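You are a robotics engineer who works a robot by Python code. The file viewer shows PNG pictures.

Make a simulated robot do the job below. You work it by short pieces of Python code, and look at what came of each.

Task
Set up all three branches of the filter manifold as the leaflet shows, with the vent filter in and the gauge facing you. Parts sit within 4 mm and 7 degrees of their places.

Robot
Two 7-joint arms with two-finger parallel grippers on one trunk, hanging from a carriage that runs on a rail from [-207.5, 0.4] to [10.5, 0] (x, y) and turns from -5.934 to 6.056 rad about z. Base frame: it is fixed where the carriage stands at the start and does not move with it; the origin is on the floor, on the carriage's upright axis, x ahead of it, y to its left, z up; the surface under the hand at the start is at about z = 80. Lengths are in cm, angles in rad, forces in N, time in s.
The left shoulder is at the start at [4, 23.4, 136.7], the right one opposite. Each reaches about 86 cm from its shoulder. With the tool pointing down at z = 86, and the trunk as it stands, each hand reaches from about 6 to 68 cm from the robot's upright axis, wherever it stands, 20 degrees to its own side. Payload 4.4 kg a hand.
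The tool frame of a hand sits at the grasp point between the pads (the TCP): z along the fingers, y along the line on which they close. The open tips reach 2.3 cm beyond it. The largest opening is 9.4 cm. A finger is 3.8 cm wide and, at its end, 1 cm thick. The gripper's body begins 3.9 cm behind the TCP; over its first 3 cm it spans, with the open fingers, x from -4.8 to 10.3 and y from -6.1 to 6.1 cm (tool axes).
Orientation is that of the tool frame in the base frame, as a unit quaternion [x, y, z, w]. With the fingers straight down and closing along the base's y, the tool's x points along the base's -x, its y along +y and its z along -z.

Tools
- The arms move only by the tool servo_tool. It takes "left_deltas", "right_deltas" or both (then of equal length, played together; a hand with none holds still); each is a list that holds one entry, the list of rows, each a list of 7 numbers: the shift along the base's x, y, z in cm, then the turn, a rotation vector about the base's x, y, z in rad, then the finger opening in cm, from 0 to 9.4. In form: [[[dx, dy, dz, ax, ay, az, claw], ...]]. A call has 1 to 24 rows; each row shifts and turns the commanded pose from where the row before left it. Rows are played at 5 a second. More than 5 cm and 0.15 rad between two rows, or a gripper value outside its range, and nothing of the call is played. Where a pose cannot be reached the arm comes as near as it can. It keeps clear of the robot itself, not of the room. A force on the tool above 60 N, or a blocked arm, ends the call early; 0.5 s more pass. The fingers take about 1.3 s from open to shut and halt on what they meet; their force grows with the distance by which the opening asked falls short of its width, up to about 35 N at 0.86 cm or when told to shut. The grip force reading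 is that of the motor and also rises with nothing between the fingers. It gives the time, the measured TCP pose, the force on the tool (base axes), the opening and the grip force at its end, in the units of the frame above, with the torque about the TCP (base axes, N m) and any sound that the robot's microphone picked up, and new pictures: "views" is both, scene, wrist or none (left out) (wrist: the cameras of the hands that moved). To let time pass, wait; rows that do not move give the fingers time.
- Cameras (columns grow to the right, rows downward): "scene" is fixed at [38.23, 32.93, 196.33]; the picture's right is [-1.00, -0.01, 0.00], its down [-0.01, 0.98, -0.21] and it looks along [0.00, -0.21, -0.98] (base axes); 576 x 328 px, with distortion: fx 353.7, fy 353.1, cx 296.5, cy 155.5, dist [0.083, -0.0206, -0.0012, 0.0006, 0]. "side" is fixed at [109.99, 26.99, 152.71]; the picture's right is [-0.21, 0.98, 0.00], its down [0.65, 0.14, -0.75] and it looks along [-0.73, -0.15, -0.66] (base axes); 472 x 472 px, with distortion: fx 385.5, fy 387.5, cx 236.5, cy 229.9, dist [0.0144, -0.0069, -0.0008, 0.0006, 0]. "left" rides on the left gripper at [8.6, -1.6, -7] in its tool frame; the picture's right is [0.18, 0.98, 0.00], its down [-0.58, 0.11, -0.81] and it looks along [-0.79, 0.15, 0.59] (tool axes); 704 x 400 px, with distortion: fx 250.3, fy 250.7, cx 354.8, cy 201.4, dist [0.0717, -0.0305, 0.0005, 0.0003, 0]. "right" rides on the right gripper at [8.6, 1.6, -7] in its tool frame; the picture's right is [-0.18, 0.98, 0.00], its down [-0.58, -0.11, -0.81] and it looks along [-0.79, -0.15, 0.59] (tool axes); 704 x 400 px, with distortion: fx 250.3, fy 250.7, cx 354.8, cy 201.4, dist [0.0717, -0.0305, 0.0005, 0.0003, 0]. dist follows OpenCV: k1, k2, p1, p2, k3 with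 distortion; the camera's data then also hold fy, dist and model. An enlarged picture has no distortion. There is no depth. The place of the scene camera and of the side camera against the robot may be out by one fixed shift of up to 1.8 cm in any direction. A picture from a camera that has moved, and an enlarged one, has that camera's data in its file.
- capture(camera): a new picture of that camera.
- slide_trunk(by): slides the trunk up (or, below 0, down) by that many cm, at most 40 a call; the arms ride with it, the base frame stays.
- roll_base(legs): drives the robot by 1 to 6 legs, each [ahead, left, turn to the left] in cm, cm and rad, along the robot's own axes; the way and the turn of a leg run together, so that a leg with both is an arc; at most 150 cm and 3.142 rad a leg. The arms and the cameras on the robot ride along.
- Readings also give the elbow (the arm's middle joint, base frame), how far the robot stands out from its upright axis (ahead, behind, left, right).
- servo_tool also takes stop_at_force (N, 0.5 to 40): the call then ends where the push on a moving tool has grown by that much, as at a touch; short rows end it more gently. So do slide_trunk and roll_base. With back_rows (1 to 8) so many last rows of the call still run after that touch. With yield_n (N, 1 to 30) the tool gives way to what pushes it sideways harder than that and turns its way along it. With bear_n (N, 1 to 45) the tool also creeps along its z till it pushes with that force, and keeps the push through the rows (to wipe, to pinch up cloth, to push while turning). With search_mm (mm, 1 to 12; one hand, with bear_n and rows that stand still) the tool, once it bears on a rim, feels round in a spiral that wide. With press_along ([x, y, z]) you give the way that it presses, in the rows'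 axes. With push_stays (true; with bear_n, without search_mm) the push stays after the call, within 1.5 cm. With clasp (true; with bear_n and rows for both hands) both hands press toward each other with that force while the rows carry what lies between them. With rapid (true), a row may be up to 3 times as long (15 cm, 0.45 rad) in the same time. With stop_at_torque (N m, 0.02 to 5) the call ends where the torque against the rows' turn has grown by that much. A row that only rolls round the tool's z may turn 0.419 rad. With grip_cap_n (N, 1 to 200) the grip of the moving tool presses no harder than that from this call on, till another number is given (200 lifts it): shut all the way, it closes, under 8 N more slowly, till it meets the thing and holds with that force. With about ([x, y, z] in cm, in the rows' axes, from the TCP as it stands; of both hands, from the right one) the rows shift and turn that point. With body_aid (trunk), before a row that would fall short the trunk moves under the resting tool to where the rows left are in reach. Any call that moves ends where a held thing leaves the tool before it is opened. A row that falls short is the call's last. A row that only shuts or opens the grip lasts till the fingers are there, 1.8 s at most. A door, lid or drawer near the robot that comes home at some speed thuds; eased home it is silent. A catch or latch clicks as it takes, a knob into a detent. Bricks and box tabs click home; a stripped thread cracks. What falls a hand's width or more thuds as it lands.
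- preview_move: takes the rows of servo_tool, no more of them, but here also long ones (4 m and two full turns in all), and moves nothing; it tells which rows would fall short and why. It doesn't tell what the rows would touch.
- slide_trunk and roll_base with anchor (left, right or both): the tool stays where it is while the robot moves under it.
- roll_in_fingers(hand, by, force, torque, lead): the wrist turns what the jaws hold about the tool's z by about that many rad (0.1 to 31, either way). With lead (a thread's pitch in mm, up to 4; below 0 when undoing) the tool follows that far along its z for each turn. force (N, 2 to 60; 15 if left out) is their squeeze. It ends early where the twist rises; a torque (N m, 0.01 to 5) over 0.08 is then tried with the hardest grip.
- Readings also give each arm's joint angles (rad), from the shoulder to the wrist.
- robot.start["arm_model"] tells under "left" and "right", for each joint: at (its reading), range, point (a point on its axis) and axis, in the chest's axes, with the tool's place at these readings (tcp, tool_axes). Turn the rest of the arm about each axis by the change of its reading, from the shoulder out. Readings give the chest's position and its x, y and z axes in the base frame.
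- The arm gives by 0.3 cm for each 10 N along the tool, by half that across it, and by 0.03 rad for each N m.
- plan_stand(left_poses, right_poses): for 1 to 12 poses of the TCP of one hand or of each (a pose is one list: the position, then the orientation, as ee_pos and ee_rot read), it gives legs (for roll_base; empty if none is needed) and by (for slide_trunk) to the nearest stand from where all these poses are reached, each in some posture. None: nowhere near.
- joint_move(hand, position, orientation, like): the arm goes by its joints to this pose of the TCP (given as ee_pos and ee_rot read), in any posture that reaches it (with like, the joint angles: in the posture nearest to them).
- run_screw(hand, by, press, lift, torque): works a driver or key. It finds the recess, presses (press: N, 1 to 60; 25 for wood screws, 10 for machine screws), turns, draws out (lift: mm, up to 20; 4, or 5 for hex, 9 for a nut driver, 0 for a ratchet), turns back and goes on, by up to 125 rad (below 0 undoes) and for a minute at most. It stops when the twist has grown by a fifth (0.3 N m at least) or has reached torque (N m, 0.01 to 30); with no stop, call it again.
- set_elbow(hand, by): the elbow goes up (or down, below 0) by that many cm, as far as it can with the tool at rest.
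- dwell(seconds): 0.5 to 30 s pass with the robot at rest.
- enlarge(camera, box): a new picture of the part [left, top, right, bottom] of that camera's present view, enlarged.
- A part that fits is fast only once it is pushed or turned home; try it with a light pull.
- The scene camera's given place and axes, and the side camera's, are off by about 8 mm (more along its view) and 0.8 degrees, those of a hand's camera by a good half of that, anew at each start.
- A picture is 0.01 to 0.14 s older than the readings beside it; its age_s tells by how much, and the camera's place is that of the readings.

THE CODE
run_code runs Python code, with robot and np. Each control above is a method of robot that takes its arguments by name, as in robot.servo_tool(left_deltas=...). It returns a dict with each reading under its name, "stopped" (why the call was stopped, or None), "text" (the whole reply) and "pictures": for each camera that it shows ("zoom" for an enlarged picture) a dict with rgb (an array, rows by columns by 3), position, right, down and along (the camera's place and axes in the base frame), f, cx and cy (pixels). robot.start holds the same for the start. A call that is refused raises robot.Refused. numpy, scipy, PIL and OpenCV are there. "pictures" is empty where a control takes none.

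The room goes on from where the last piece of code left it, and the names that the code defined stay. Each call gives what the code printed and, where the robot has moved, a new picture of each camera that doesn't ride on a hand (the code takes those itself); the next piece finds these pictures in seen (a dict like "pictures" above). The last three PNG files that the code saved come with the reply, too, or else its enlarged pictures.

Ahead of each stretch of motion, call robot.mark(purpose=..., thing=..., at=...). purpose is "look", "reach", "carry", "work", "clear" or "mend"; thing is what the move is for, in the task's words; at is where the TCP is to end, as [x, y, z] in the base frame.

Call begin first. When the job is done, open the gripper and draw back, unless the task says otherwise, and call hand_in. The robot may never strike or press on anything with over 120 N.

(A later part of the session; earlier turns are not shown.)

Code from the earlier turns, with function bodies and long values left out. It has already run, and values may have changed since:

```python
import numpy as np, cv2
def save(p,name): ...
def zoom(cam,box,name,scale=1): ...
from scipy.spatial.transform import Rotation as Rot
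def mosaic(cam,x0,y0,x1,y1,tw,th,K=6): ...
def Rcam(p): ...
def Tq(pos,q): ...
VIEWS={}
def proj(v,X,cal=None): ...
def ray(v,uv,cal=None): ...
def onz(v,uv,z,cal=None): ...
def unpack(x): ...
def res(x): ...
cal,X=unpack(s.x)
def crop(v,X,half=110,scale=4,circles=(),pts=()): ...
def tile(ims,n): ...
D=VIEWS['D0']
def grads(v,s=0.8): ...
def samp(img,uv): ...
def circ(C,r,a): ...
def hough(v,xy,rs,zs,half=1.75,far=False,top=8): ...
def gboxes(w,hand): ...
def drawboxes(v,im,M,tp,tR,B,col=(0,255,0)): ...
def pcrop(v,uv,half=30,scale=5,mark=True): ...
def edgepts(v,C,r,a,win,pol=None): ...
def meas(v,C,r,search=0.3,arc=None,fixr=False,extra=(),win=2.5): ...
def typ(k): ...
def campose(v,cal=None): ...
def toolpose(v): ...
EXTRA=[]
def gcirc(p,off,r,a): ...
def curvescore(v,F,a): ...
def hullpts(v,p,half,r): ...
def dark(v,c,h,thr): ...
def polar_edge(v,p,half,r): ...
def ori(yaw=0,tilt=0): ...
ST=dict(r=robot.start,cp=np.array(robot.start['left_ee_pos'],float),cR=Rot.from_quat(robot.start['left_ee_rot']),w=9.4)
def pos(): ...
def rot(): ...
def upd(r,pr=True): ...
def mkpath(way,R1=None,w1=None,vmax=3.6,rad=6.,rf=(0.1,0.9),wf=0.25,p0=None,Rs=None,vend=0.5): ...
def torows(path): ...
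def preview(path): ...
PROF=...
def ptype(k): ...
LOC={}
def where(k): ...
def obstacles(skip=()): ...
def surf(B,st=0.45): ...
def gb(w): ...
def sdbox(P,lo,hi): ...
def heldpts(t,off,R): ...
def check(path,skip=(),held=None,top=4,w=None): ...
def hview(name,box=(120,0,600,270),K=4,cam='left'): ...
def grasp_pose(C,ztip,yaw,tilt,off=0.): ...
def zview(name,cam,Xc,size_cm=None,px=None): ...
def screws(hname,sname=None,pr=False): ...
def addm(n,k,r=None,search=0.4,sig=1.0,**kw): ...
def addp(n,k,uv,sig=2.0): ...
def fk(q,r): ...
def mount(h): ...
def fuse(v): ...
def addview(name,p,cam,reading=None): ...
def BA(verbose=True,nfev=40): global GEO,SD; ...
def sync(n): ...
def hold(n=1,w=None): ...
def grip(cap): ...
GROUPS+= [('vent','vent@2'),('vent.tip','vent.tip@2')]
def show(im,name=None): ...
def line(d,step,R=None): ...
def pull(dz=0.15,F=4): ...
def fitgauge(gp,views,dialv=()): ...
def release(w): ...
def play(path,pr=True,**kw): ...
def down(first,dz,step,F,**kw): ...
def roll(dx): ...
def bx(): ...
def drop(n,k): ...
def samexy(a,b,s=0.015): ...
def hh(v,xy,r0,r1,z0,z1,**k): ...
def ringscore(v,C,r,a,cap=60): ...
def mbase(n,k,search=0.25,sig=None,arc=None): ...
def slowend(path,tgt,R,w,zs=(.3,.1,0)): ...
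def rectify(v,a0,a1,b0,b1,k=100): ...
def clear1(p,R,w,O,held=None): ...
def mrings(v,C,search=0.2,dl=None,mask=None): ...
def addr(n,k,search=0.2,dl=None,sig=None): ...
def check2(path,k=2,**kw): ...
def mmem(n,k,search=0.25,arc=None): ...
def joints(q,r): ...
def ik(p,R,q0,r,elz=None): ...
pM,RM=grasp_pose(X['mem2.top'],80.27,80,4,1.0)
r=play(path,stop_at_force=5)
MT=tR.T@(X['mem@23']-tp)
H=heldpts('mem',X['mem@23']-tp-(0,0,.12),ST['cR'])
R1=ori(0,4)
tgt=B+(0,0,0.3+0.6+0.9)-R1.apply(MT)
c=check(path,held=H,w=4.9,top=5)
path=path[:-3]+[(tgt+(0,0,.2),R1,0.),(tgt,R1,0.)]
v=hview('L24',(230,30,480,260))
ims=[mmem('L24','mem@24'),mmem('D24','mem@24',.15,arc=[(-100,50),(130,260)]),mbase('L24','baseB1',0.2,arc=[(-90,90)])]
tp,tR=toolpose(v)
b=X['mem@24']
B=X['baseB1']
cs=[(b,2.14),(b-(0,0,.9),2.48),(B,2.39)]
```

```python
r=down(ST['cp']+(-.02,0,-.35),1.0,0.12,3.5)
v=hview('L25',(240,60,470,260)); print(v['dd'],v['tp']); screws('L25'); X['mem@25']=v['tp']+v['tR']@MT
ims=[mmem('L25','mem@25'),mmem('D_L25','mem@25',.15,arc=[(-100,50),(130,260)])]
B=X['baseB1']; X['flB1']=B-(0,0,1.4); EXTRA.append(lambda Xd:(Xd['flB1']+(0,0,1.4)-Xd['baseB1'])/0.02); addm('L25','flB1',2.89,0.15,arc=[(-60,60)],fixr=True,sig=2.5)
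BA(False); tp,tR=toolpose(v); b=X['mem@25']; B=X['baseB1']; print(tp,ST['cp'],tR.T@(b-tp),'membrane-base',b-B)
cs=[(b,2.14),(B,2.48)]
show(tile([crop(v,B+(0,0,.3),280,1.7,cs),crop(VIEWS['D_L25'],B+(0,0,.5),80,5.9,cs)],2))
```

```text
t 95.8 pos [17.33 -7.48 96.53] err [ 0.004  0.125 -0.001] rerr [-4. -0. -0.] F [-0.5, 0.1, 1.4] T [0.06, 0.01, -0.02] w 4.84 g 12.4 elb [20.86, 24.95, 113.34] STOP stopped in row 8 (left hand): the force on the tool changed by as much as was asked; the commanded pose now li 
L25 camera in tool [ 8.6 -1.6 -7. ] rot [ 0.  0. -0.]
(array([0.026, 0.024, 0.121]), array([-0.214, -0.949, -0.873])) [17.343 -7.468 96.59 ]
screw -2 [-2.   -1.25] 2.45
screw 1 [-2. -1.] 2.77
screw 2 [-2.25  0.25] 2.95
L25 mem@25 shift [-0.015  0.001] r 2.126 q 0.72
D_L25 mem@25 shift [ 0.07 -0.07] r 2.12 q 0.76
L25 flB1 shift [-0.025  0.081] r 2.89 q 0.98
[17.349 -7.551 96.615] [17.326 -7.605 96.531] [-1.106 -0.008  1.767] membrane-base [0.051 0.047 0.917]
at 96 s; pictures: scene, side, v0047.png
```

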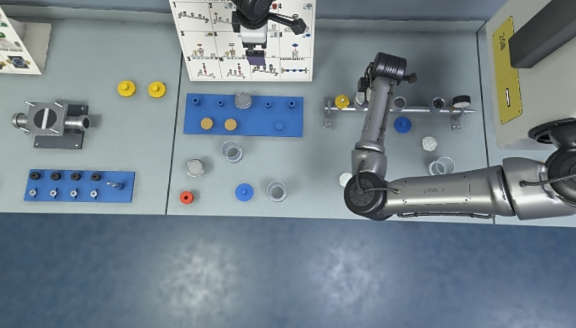

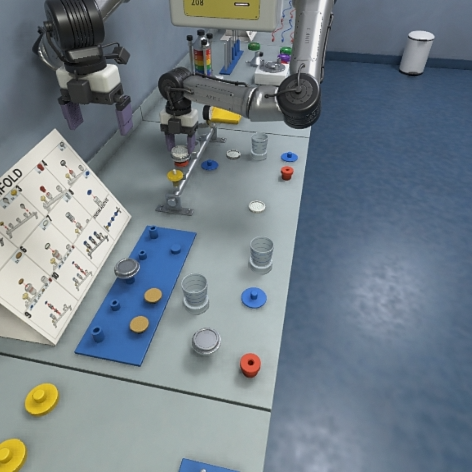

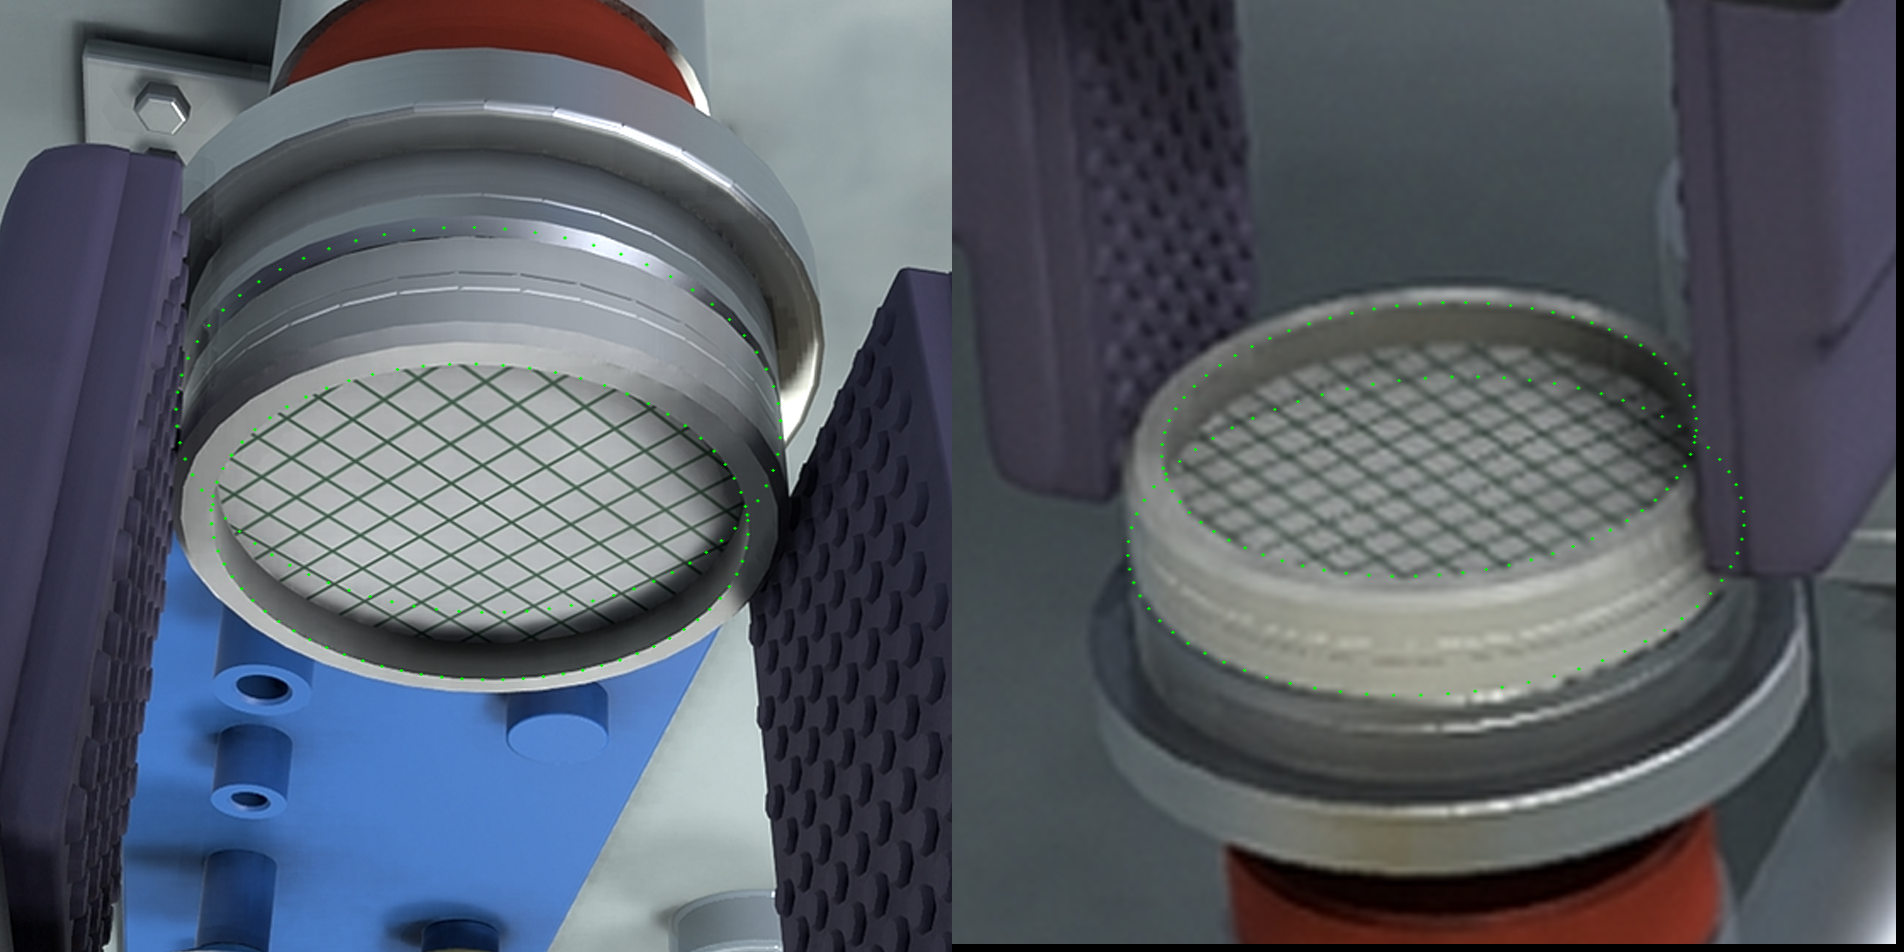

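```python
robot.mark(purpose='clear',thing='membrane',at=[17.3,-7.6,99.5])
release(5.9); LOC['mem2']=X['mem@25']-(0,0,.12); LOC['flB1']=None
ST['cp']+=(0.01,.03,.05); ST['cR']=Rot.from_rotvec([-.003,0,0])*ST['cR']
hv=np.r_[X['fun2'][:2],93.5]
path=slowend(mkpath([ST['cp']+(0,0,3.2),hv+(0,0,4.5),hv+(0,0,.5)],ori(0),7.0,rad=[1.6,4],wf=0.2),hv,ori(0),7.0,(.2,0))
c=check2(path,2,top=5); print(len(path),c,preview(path),X['fun2'])
if c[0][1]>0.4:
    robot.mark(purpose='reach',thing='funnel for branch 1',at=[float(hv[0]),float(hv[1]),87.3])
    play(path)
    v=hview('L26',(200,0,520,280)); print(v['dd'],v['tp']); screws('L26')
    zd=zview('D26','side',X['cup1']+(0,0,3)); zs=zview('S26','scene',X['cup1']+(0,0,3))
    show(tile([v['rgb'][0:1000,800:2000],cv2.resize(zd['rgb'],None,fx=1.6,fy=1.6,interpolation=cv2.INTER_CUBIC)],2)[:,:1980])
```

```text
t 96.5 pos [17.33 -7.48 96.53] err [ 0.004  0.125 -0.001] rerr [-4. -0. -0.] F [0.0, -0.1, 0.3] T [0.0, -0.01, -0.02] w 5.95 g 0.1 elb [20.86, 24.95, 113.34]  
18 [('mem2', 2.09), ('fritC', 2.65), ('base2', 2.99), ('fun2', 3.8), ('vent', 5.33)] every row is in reach [44.353 20.69  87.446]
t 100.5 pos [44.37 20.58 93.58] err [ 0.017 -0.11   0.08 ] rerr [ 6. -6.  2.] F [0.3, -0.8, 0.4] T [-0.01, -0.02, 0.03] w 7.06 g 0.3 elb [20.42, 40.69, 120.01]  
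L26 camera in tool [ 8.6 -1.6 -7. ] rot [-0.  0. -0.]
(array([0.061, 0.072, 0.108]), array([-0.86 ,  0.289,  3.393])) [44.4   20.616 93.634]
screw -2 [0.25 0.25] 3.66
screw 1 [0.75 0.  ] 3.74
screw 2 [0.5 0.5] 4.02
at 101 s; pictures: scene, side, v0048.png
```

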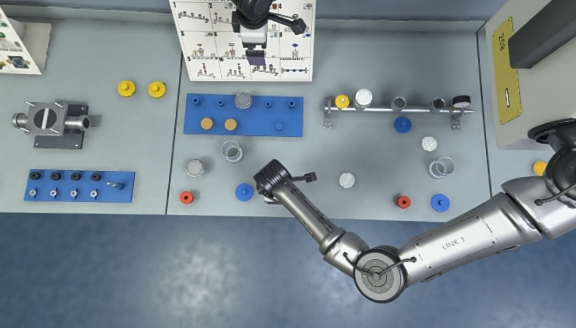

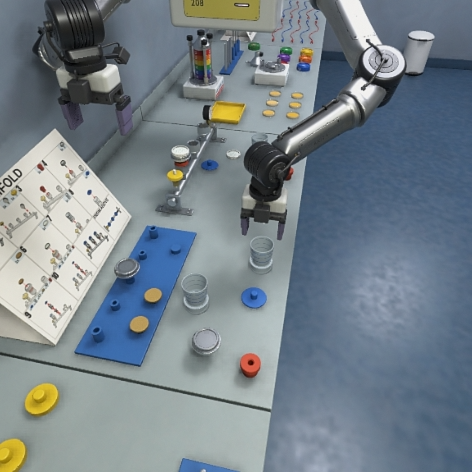

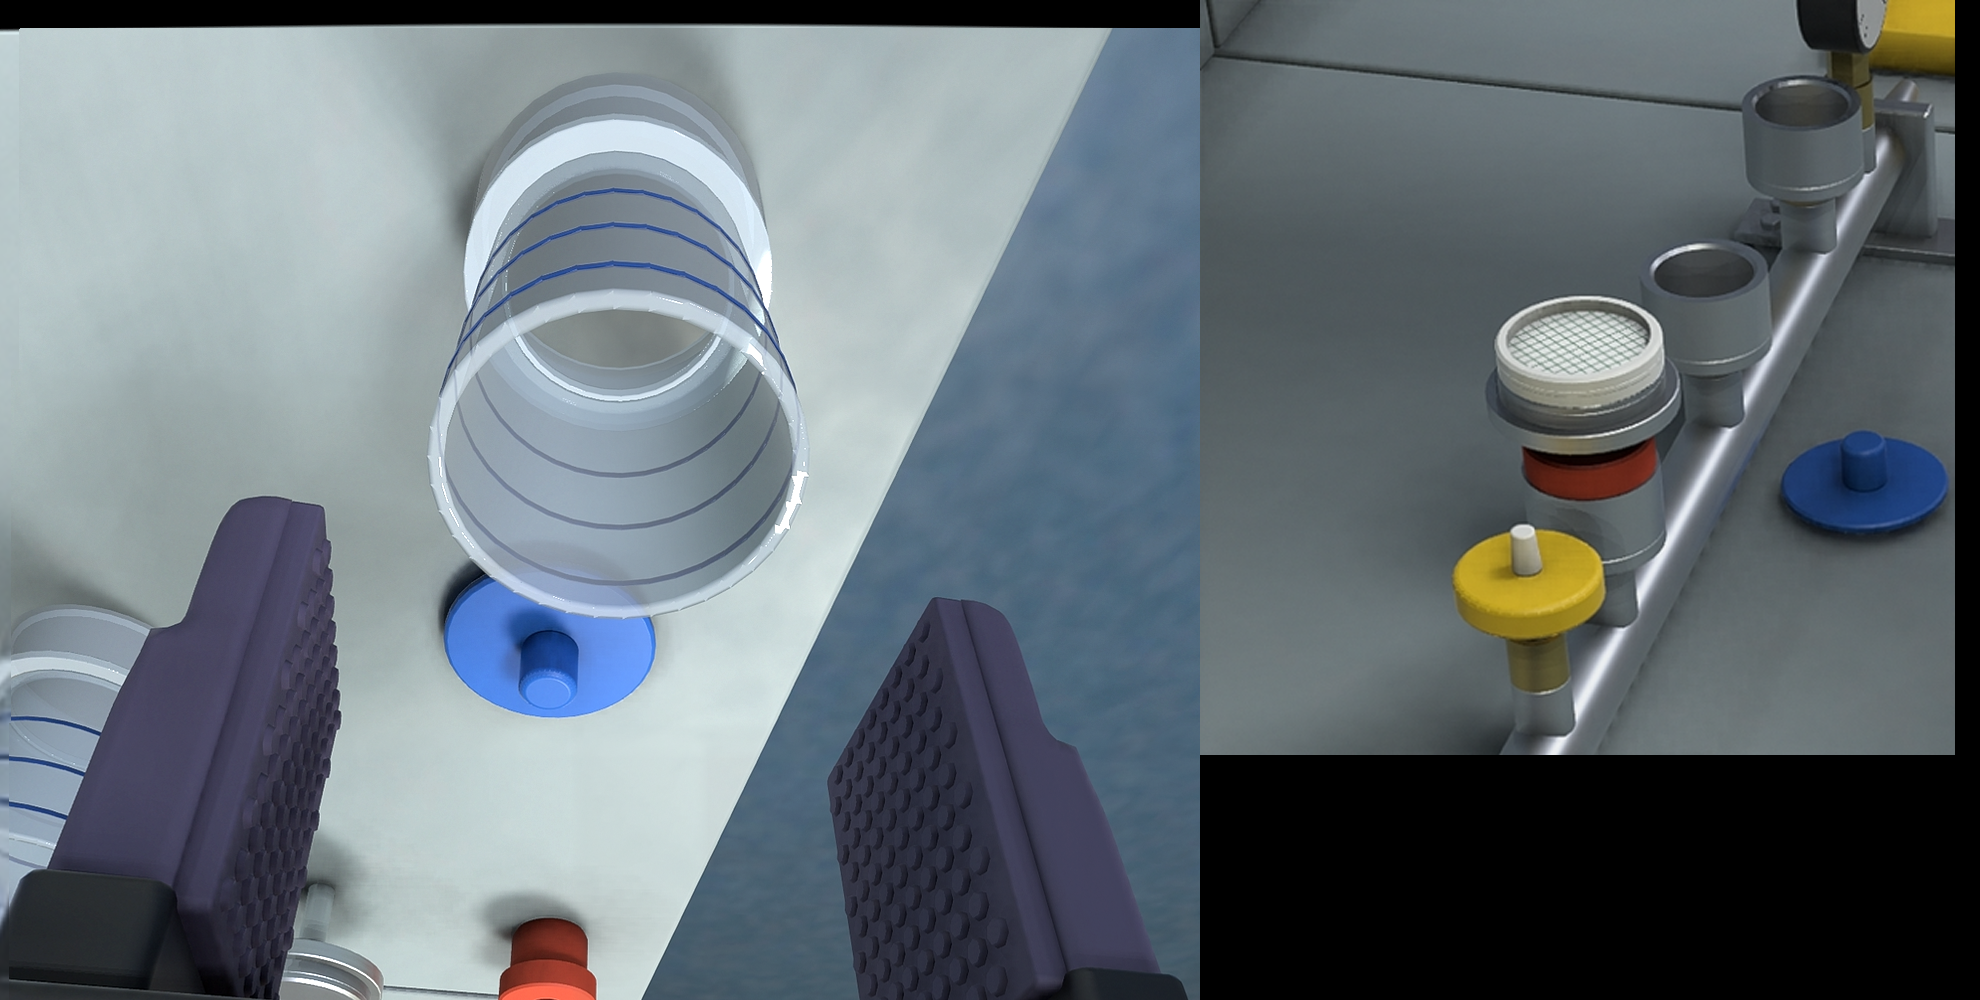

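```python
X['memB1']=X['mem@25'].copy(); LOC['memB1']=None
ims=[addm('L26','fun2',2.64,0.2,sig=1.5),addm('L26','lid1',sig=2),mmem('D26','memB1',.12),mmem('S26','memB1',.12)]
BA(False); print(toolpose(v)[0],ST['cp'],X['fun2'],X['memB1']-X['baseB1']); show(tile(ims,4))
f=X['fun2']
print(hh(v,f[:2],2.1,3.1,79.8,83,half=1.2,top=10)); print(hh(v,f[:2],2.4,3.1,87,88,half=1.5,top=4),hh(v,f[:2],2.4,3.1,87,88,half=1.5,top=4,far=True))
print('side',hh(D,X['fun1'][:2],2.1,3.1,79.7,83,half=1.3,top=8))
print('lid',hh(v,X['lid1'][:2],0.4,3.1,79.8,82.6,half=1.3,top=10))
```

```text
L26 fun2 shift [0.063 0.003] r 2.646 q 0.88
L26 lid1 shift [ 0.059 -0.002] r 2.946 q 0.8
D26 memB1 shift [0.005 0.02 ] r 2.12 q 0.76
S26 memB1 shift [-0.011 -0.002] r 2.12 q 0.91
[44.376 20.626 93.606] [44.353 20.69  93.5  ] [44.361 20.692 87.452] [0.037 0.052 0.909]
[(2.84, 81.99, 6.5), (2.4, 82.02, 6.5), (2.39, 81.99, 6.49), (2.85, 82.02, 6.47), (2.82, 81.69, 4.71), (2.81, 81.65, 4.68), (2.25, 83.0, 4.0), (2.15, 82.04, 3.82), (2.16, 82.08, 3.81), (2.13, 81.98, 3.78)]
[(2.64, 87.47, 5.07), (2.87, 87.42, 5.07), (2.66, 87.0, 3.53), (2.81, 87.81, 3.43)] [(2.86, 87.48, 5.03), (2.64, 87.45, 4.92), (2.49, 87.9, 3.65), (2.48, 87.95, 3.62)]
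side [(2.85, 81.98, 5.17), (2.39, 81.97, 4.93), (2.75, 81.62, 4.11), (2.84, 79.92, 3.7), (2.15, 82.08, 3.48), (2.13, 82.05, 3.48), (2.64, 79.95, 3.07), (2.55, 80.15, 3.03)]
lid [(0.79, 80.67, 5.43), (0.75, 82.13, 4.3), (0.84, 82.23, 4.25), (0.62, 82.28, 4.21), (0.4, 81.77, 3.93), (2.84, 80.68, 3.84), (2.98, 80.66, 3.53), (3.0, 80.88, 3.51), (0.81, 79.8, 3.34), (1.14, 80.15, 3.15)]
at 101 s; pictures: v0049.png
```

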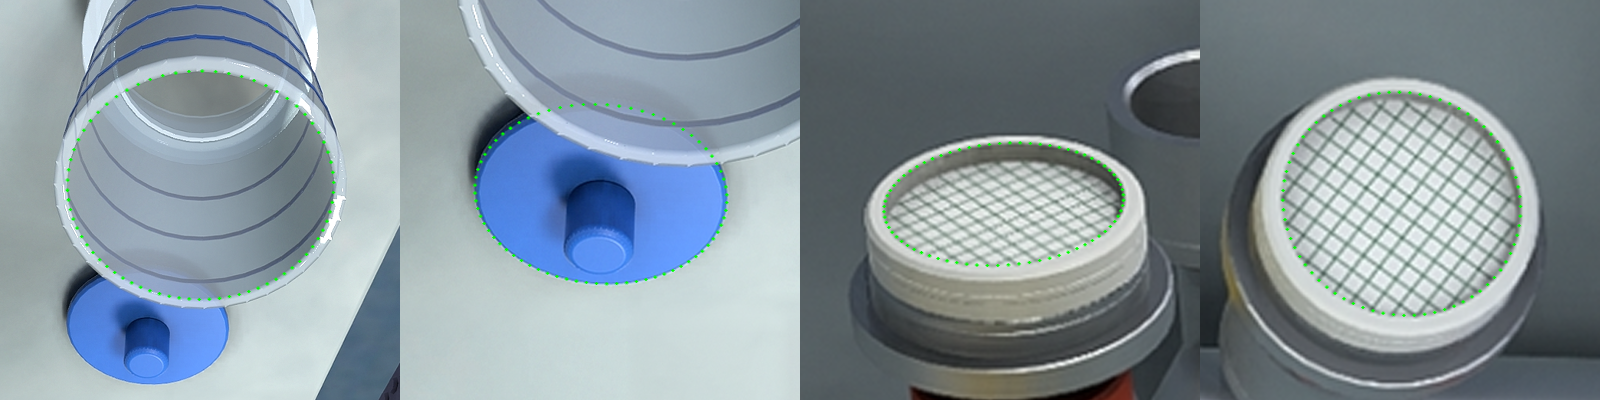

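```python
PROF['fun']=[(2.9,-7.5,0)]
g=np.r_[X['fun2'][:2]+(0,.02),87.0]
path=slowend(mkpath([g+(0,0,.25)],ori(0),w1=6.6,vmax=2.0,wf=0),g,ori(0),6.6,(.08,0)); print(check(path,skip=('fun2',))); play(path); grip(22)
v=hview('L27',(240,30,470,280)); print(v['dd'],v['tp']); screws('L27'); zd=zview('D27','side',X['fun2']-(0,0,3))
X['fun@27']=X['fun2'].copy(); X['skirt@27']=X['fun2']-(0,0,5.46)
def mskirt(n,k,search=0.2,arc=((-75,75),)):
    v=VIEWS[n]; return addm(n,k,2.85,search,sig=1.5 if 'tp' in v else 0.8,arc=list(arc),fixr=True,extra=[(0,2.4)],win=1.5)
ims=[addm('L27','fun@27',2.64,0.2,sig=1.5,arc=[(-60,60),(130,230)],fixr=True),mskirt('L27','skirt@27'),mskirt('D27','skirt@27')]
GROUPS.append(('fun2','fun@27')); BA(False); tp,tR=toolpose(v); print(tp,ST['cp'],X['fun@27']-tp,X['skirt@27']-tp); show(tile(ims,3))
```

```text
[('lid1', 7.65), ('fun1', 12.17), ('RIGHT', 21.37), ('bracket', 22.51)]
t 102.4 pos [44.35 20.6  86.99] err [-0.011 -0.112 -0.01 ] rerr [ 6. -6.  2.] F [0.4, 0.2, 0.7] T [-0.03, 0.01, 0.02] w 6.53 g 0.0 elb [20.26, 38.16, 117.13]  
t 103.6 pos [44.37 20.59 87.  ] err [ 0.009 -0.122  0.   ] rerr [ 4. -6.  2.] F [-0.6, -0.1, -1.0] T [0.02, -0.03, 0.01] w 5.59 g 20.5 elb [20.26, 38.16, 117.13]  
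L27 camera in tool [ 8.6 -1.6 -7. ] rot [-0.  0. -0.]
(array([0.074, 0.285, 0.12 ]), array([0.884, 0.019, 2.755])) [44.407 20.733 87.06 ]
screw -2 [-0.25 -0.25] 3.4
screw 1 [-0.25 -1.  ] 3.4
screw 2 [-0.25 -0.5 ] 3.69
L27 fun@27 shift [0.043 0.038] r 2.64 q 0.6
L27 skirt@27 shift [0.051 0.052] r 2.85 q 1.0
D27 skirt@27 shift [0.021 0.042] r 2.85 q 1.0
[44.396 20.723 87.072] [44.361 20.712 87.   ] [0.017 0.001 0.379] [ 0.004  0.013 -5.066]
at 104 s; pictures: scene, side, v0050.png
```

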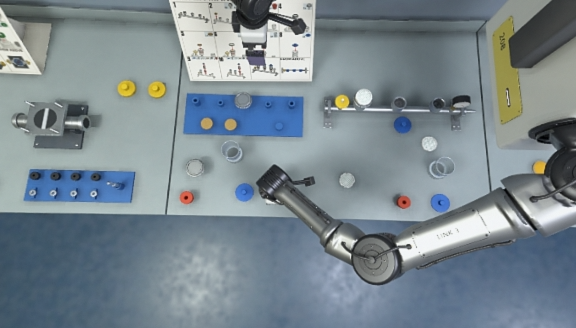

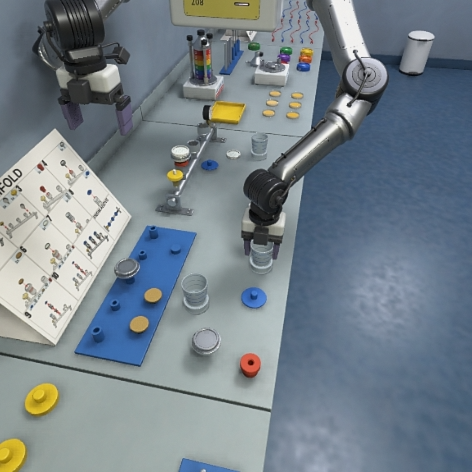

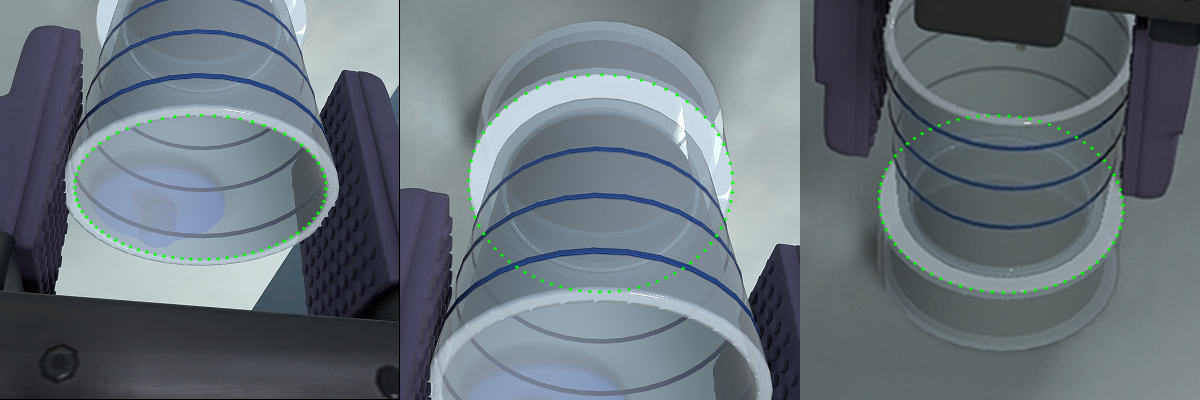

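```python
OFF=X['skirt@27']-tp; LOC['fun2']=None; H=heldpts('fun',X['fun@27']-tp,ST['cR']); ST['cp']+=(.02,0,.05)
tgt=np.r_[(X['memB1'][:2]+X['baseB1'][:2])/2-OFF[:2],102.6]
path=slowend(mkpath([ST['cp']+(0,0,13),tgt+(0,0,3),tgt+(0,0,.6)],ori(0),rad=[7,2.5],vmax=3.3),tgt,ori(0),0.)
c=check(path,held=H,w=5.6); print(len(path),c,preview(path))
robot.mark(purpose='carry',thing='funnel onto branch 1',at=[float(tgt[0]),float(tgt[1]),100.3])
play(path)
v=hview('L28',(240,0,470,260)); print(v['dd'],v['tp']); screws('L28'); zd=zview('D28','side',X['baseB1']+(0,0,3))
X['skirt@28']=v['tp']+OFF; X['fun@28']=X['skirt@28']+(0,0,5.45)
ims=[mskirt('L28','skirt@28'),mskirt('D28','skirt@28'),addm('L28','flB1',2.89,0.15,arc=[(-60,60)],fixr=True,sig=2),addm('L28','fun@28',2.64,0.2,sig=1.5,arc=[(-60,60),(130,230)],fixr=True)]
EXTRA.append(lambda Xd:(Xd['fun@28'][2]-Xd['skirt@28'][2]-5.45)/.02)
BA(False); tp,tR=toolpose(v); b=X['skirt@28']; B=X['baseB1']; print(tp,ST['cp'],b-tp,X['fun@28']-b,'base-skirt',B-b)
cs=[(b,2.85),(b-(0,0,2),2.85),(X['flB1'],2.89),(X['memB1']-(0,0,.12),2.48)]
show(tile([crop(v,B+(0,0,1.5),220,2.1,cs),crop(VIEWS['D28'],B+(0,0,2),100,4.7,cs)],2))
```

```text
22 [('mem2', 0.67), ('fritC', 1.39), ('base2', 1.5), ('stop2', 3.96)] every row is in reach
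t 108.3 pos [ 18.41  -7.67 102.53] err [-0.129 -0.069 -0.07 ] rerr [2. 0. 0.] F [-0.8, -0.2, 0.0] T [-0.01, 0.01, -0.01] w 5.59 g 20.8 elb [23.72, 24.27, 116.69]  
L28 camera in tool [ 8.6 -1.6 -7. ] rot [-0.  0. -0.]
(array([0.156, 0.037, 0.031]), array([-0.016, -2.107, -0.797])) [ 18.488  -7.651 102.546]
screw -2 [-0.5   1.75] 2.37
screw 1 [-1.25 -1.25] 2.5
screw 2 [-1.25  0.  ] 2.62
L28 skirt@28 shift [-0.018 -0.009] r 2.85 q 0.99
D28 skirt@28 shift [ 0.011 -0.024] r 2.85 q 0.95
L28 flB1 shift [0.158 0.133] r 2.89 q 0.83
L28 fun@28 shift [-0.006 -0.016] r 2.624 q 0.56
[ 18.398  -7.728 102.493] [ 18.539  -7.601 102.6  ] [-0.006  0.01  -5.08 ] [ 0.025 -0.01   5.45 ] base-skirt [ 0.143  0.116 -3.38 ]
at 108 s; pictures: scene, side, v0051.png
```

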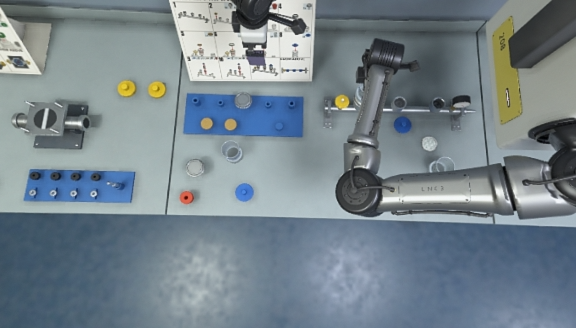

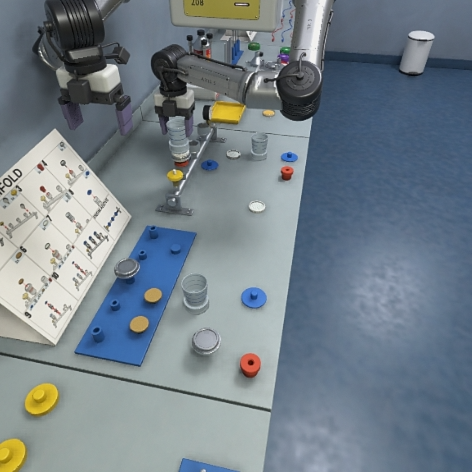

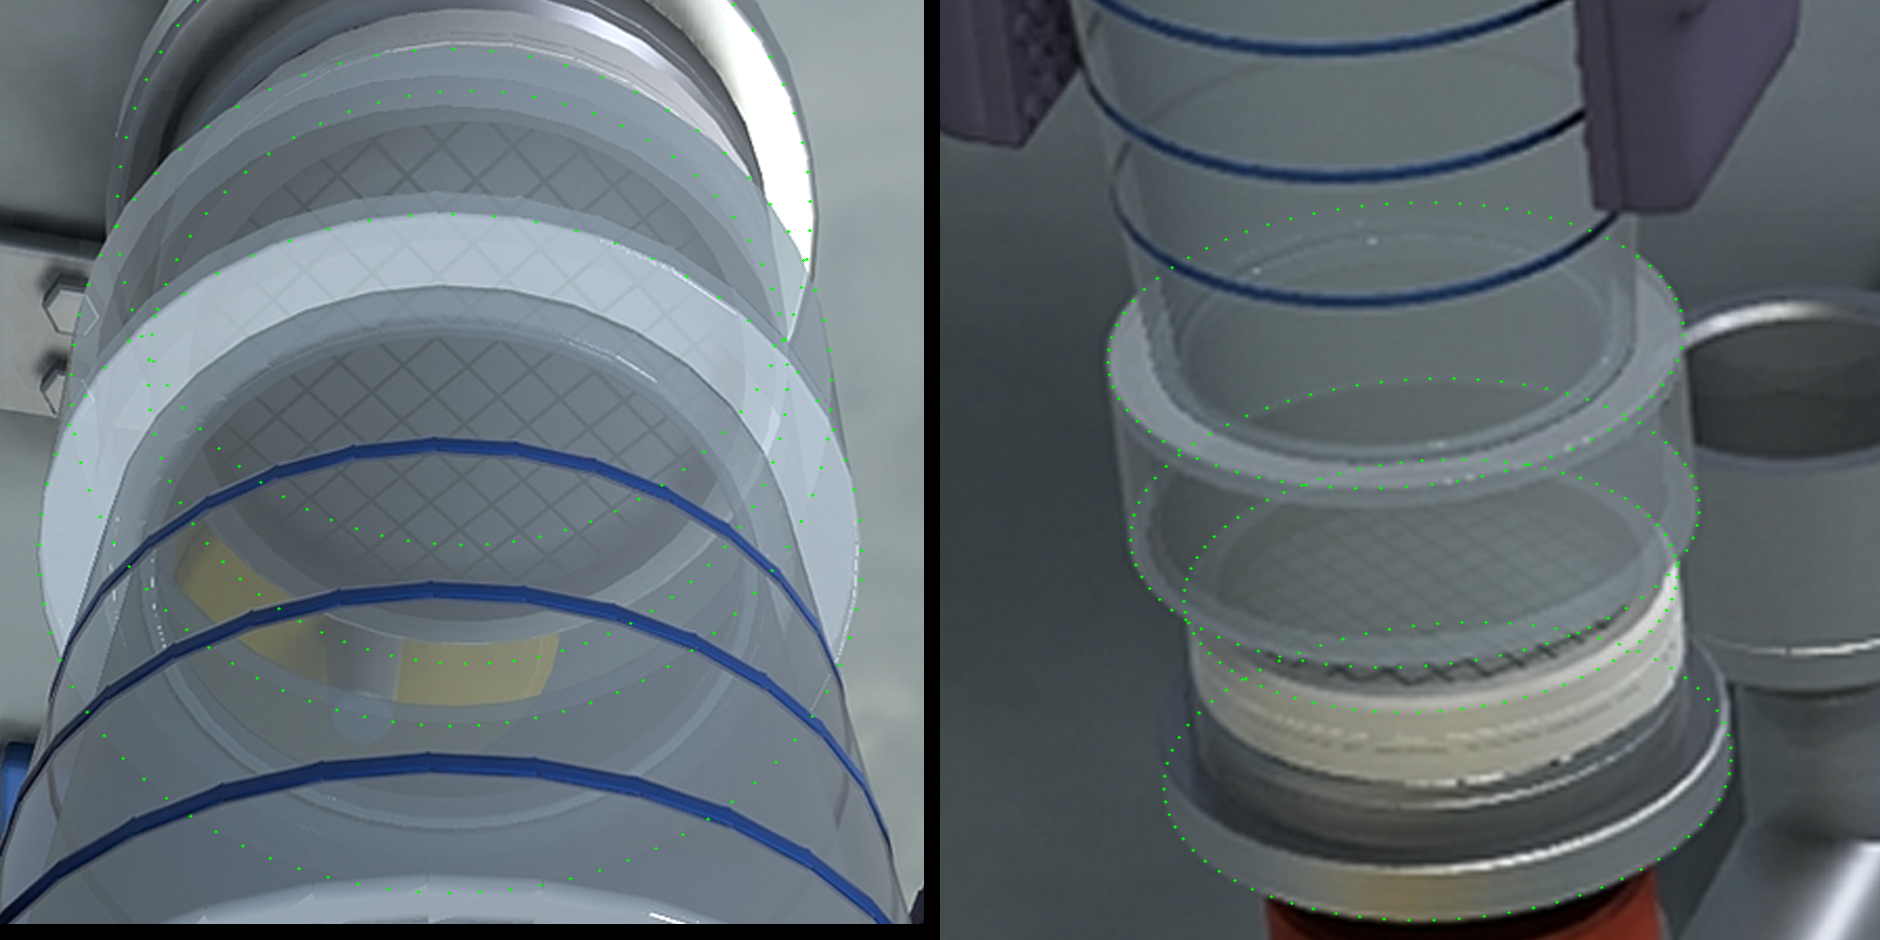

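```python
robot.mark(purpose='work',thing='seat the funnel on branch 1',at=[18.55,-7.6,100.3])
r=down(ST['cp']+(.09,.08,-.2),2.6,0.2,8)
v=hview('L29',(240,0,470,260)); print(v['dd'],v['tp']); screws('L29'); zd=zview('D29','side',X['baseB1']+(0,0,3))
X['skirt@29']=v['tp']+OFF
ims=[mskirt('L29','skirt@29'),mskirt('D29','skirt@29'),addm('L29','flB1',2.89,0.15,arc=[(-60,60)],fixr=True,sig=2)]
BA(False); tp,tR=toolpose(v); b=X['skirt@29']; B=X['baseB1']; print(tp,ST['cp'],b-tp,'skirt-base',b-B)
cs=[(b,2.85),(b-(0,0,2),2.85),(X['flB1'],2.89)]
show(tile([crop(v,B+(0,0,.5),220,2.1,cs),crop(VIEWS['D29'],B+(0,0,1),100,4.7,cs)],2))
```

```text
t 111.8 pos [ 18.56  -7.6  100.39] err [-0.069 -0.079 -0.003] rerr [2. 0. 0.] F [0.0, 0.2, 0.8] T [0.0, 0.01, -0.01] w 5.59 g 20.9 elb [23.05, 24.8, 115.58] STOP stopped in row 14 (left hand): the force on the tool changed by as much as was asked; the commanded pose now l ['heard: snap']
L29 camera in tool [ 8.6 -1.6 -7. ] rot [ 0.  0. -0.]
(array([ 0.172,  0.027, -0.089]), array([-0.265, -3.306,  0.609])) [ 18.646  -7.586 100.346]
screw -2 [-0.25  0.5 ] 2.16
screw 1 [-0.25  1.5 ] 2.58
screw 2 [-0.5  1.5] 2.66
L29 skirt@29 shift [-0.053 -0.002] r 2.85 q 0.99
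D29 skirt@29 shift [0.071 0.044] r 2.85 q 1.0
L29 flB1 shift [0.029 0.019] r 2.89 q 0.92
[ 18.655  -7.598 100.3  ] [ 18.629  -7.521 100.393] [-0.038  0.016 -5.083] skirt-base [0.083 0.02  1.179]
at 112 s; pictures: scene, side, v0052.png
```

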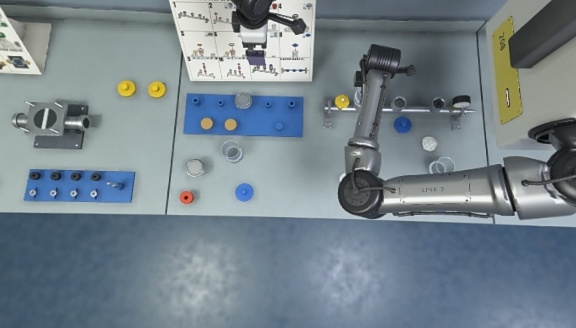

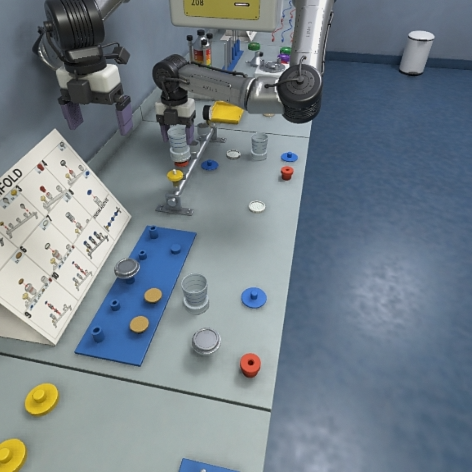

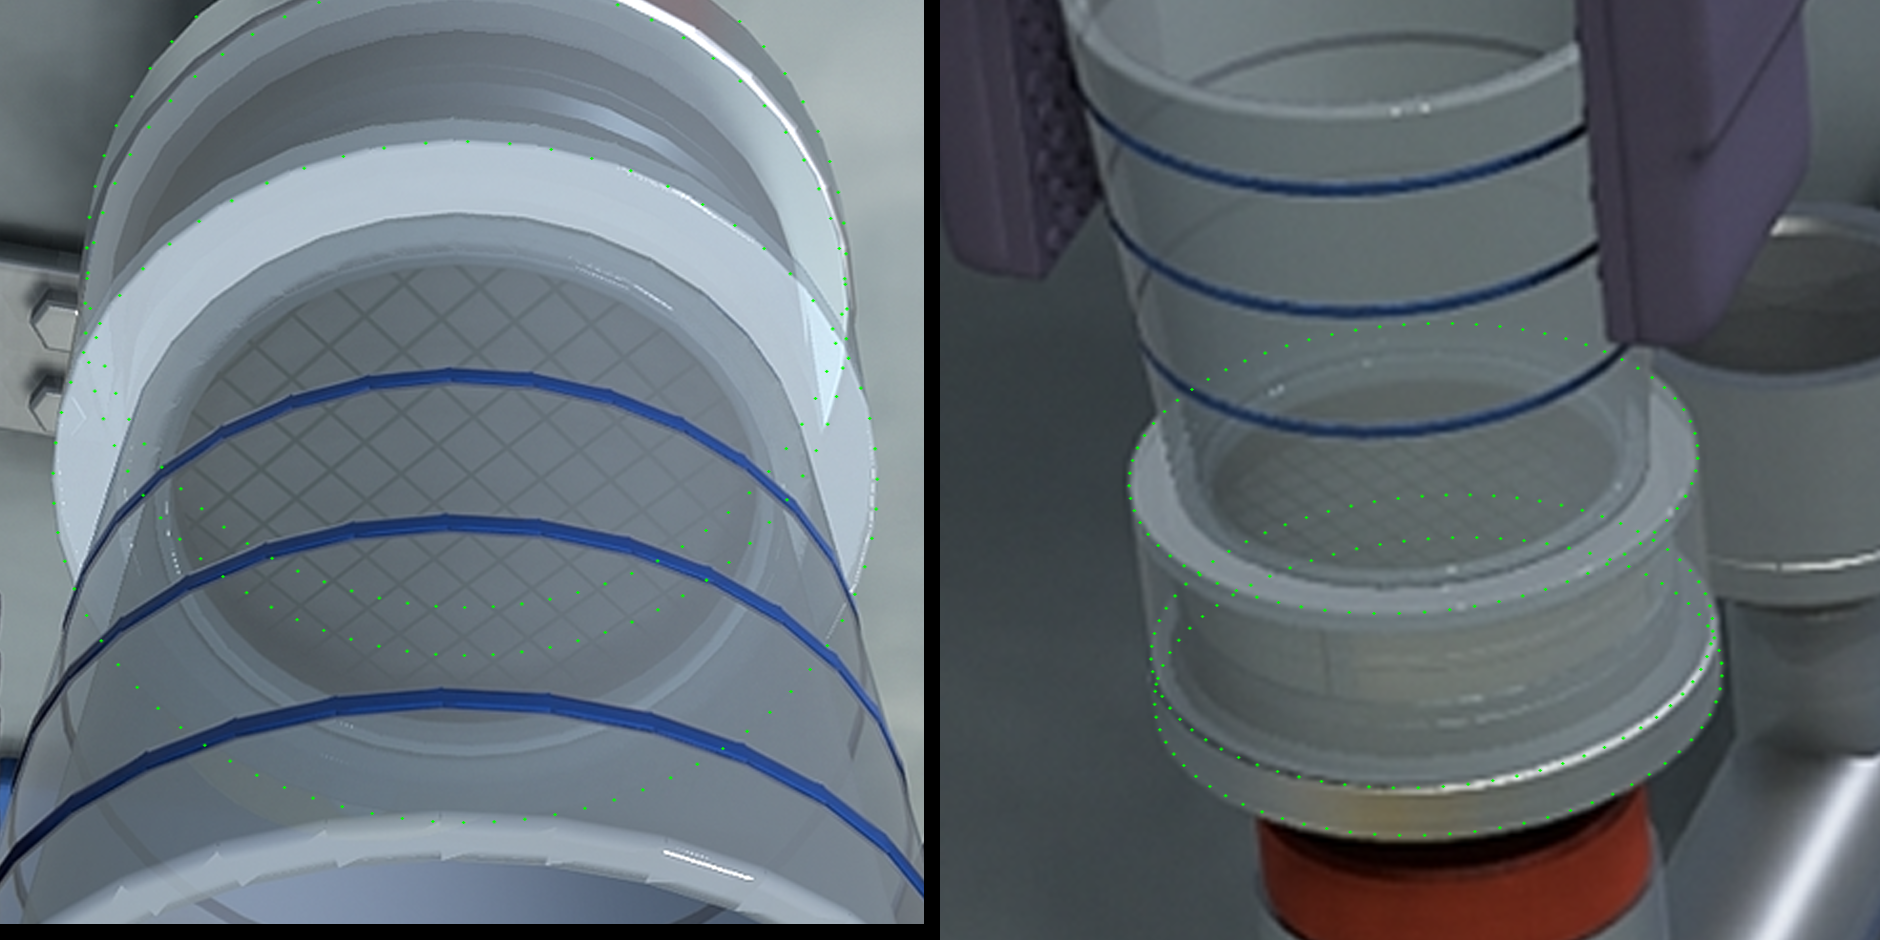

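```python
LOC['fun2']=np.r_[X['baseB1'][:2],100.7]; PROF['lid']=[(3,-.65,.02),(.8,0,1.62)]; print(X['lid2'],SD['lid2'],X['lid1'])
O=obstacles(('lid2',))
for tilt in(10,13,16):
    for off in(0.7,1.1):
        row=[]
        for yaw in(-80,-70,-62,-55,-48):
            p,R=grasp_pose(X['lid2'],80.8+1.9*np.sin(np.radians(tilt)),yaw,tilt,off); d=clear1(p,R,2.6,O); k=sorted(d,key=d.get)[:2]; row.append(f'{yaw}:'+' '.join(f'{q} {d[q]:.2f}' for q in k))
        print(tilt,off,'grip',round(82.13-80.8-(1.9+off)*np.sin(np.radians(tilt)),2),row)
```

```text
[ 2.784 -3.531 80.593] [0.066 0.05  0.066] [55.153 20.774 80.594]
10 0.7 grip 0.88 ['-80:cup2 0.04 tube 1.42', '-70:cup2 0.13 tube 1.00', '-62:cup2 0.35 tube 0.71', '-55:tube 0.47 cup2 0.48', '-48:tube 0.27 cup2 0.53']
10 1.1 grip 0.81 ['-80:cup2 0.37 tube 1.81', '-70:cup2 0.52 tube 1.37', '-62:cup2 0.75 tube 1.05', '-55:tube 0.80 cup2 0.88', '-48:tube 0.57 cup2 0.93']
13 0.7 grip 0.75 ['-80:cup2 0.38 tube 1.52', '-70:cup2 0.53 tube 1.08', '-62:cup2 0.75 tube 0.78', '-55:tube 0.54 cup2 0.88', '-48:tube 0.34 cup2 0.94']
13 1.1 grip 0.66 ['-80:cup2 0.73 tube 1.91', '-70:cup2 0.92 fun3 1.12', '-62:tube 1.12 cup2 1.15', '-55:tube 0.86 cup2 1.28', '-48:tube 0.63 cup2 1.34']
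16 0.7 grip 0.61 ['-80:cup2 0.74 tube 1.63', '-70:cup2 0.94 fun3 1.03', '-62:tube 0.87 cup2 1.16', '-55:tube 0.62 cup2 1.30', '-48:tube 0.40 cup2 1.35']
16 1.1 grip 0.5 ['-80:cup2 1.11 fun3 1.92', '-70:fun3 0.66 cup2 1.33', '-62:fun3 0.90 tube 1.22', '-55:tube 0.95 fun3 1.01', '-48:tube 0.70 fun3 1.60']
at 112 s; pictures: none, as the robot has not moved
```

```python
robot.mark(purpose='clear',thing='funnel',at=[18.6,-7.6,104.5])
release(7.0); ST['cp']+=(0,-.04,-.05)
pL,RL=grasp_pose(X['lid2'],80.8+1.9*np.sin(np.radians(13)),-62,13,1.1); hv=pL-5.5*RL.apply([0,0,1.])
path=slowend(mkpath([ST['cp']+(0,0,4.6),np.array([10,-1,104.0]),hv-9*RL.apply([0,0,1.]),hv+(0,0,.5)],RL,2.8,rad=[1.5,3,4],rf=(0.12,0.8),wf=0.4),hv,RL,2.8,(.2,0))
c=check2(path,1,top=5); print(len(path),c,preview(path),pL,hv)
if c[0][1]>0.45:
    robot.mark(purpose='reach',thing='lid for branch 1',at=[float(t) for t in pL])
    play(path); print(ST['r']['left_joint angles'])
    v=hview('L30',(160,0,560,280)); print(v['dd'],v['tp']); show(v['rgb'][0:1150,600:2300])
    zd=zview('D30','side',X['lid2']+(0,0,9),px=(130,130)); show(cv2.resize(zd['rgb'],None,fx=2,fy=2,interpolation=cv2.INTER_CUBIC))
```

```text
t 112.5 pos [ 18.56  -7.6  100.39] err [-0.069 -0.079 -0.003] rerr [2. 0. 0.] F [0.3, -0.6, 0.4] T [-0.01, 0.0, 0.0] w 6.98 g 0.0 elb [22.63, 24.75, 115.67]  
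20 [('fun2', 0.55), ('tube', 3.23), ('cup2', 3.66), ('cup3', 3.81), ('fun3', 4.53)] every row is in reach [ 2.025 -2.103 83.468] [ 1.444 -1.01  88.827]
t 116.8 pos [ 1.41 -0.92 88.82] err [-0.034  0.09  -0.007] rerr [ 1. -1. -3.] F [0.3, -0.1, -0.7] T [-0.02, -0.01, -0.01] w 2.82 g 0.0 elb [19.46, 26.84, 111.7]  
[0.899, 0.162, -2.243, 2.143, 0.372, -1.353, 1.257]
L30 camera in tool [ 8.6 -1.6 -7. ] rot [ 0.  0. -0.]
(array([ 0.109,  0.01 , -0.171]), array([0.197, 0.192, 1.736])) [ 1.465 -0.915 88.734]
at 117 s; pictures: scene, side, v0053.png, v0054.png
```

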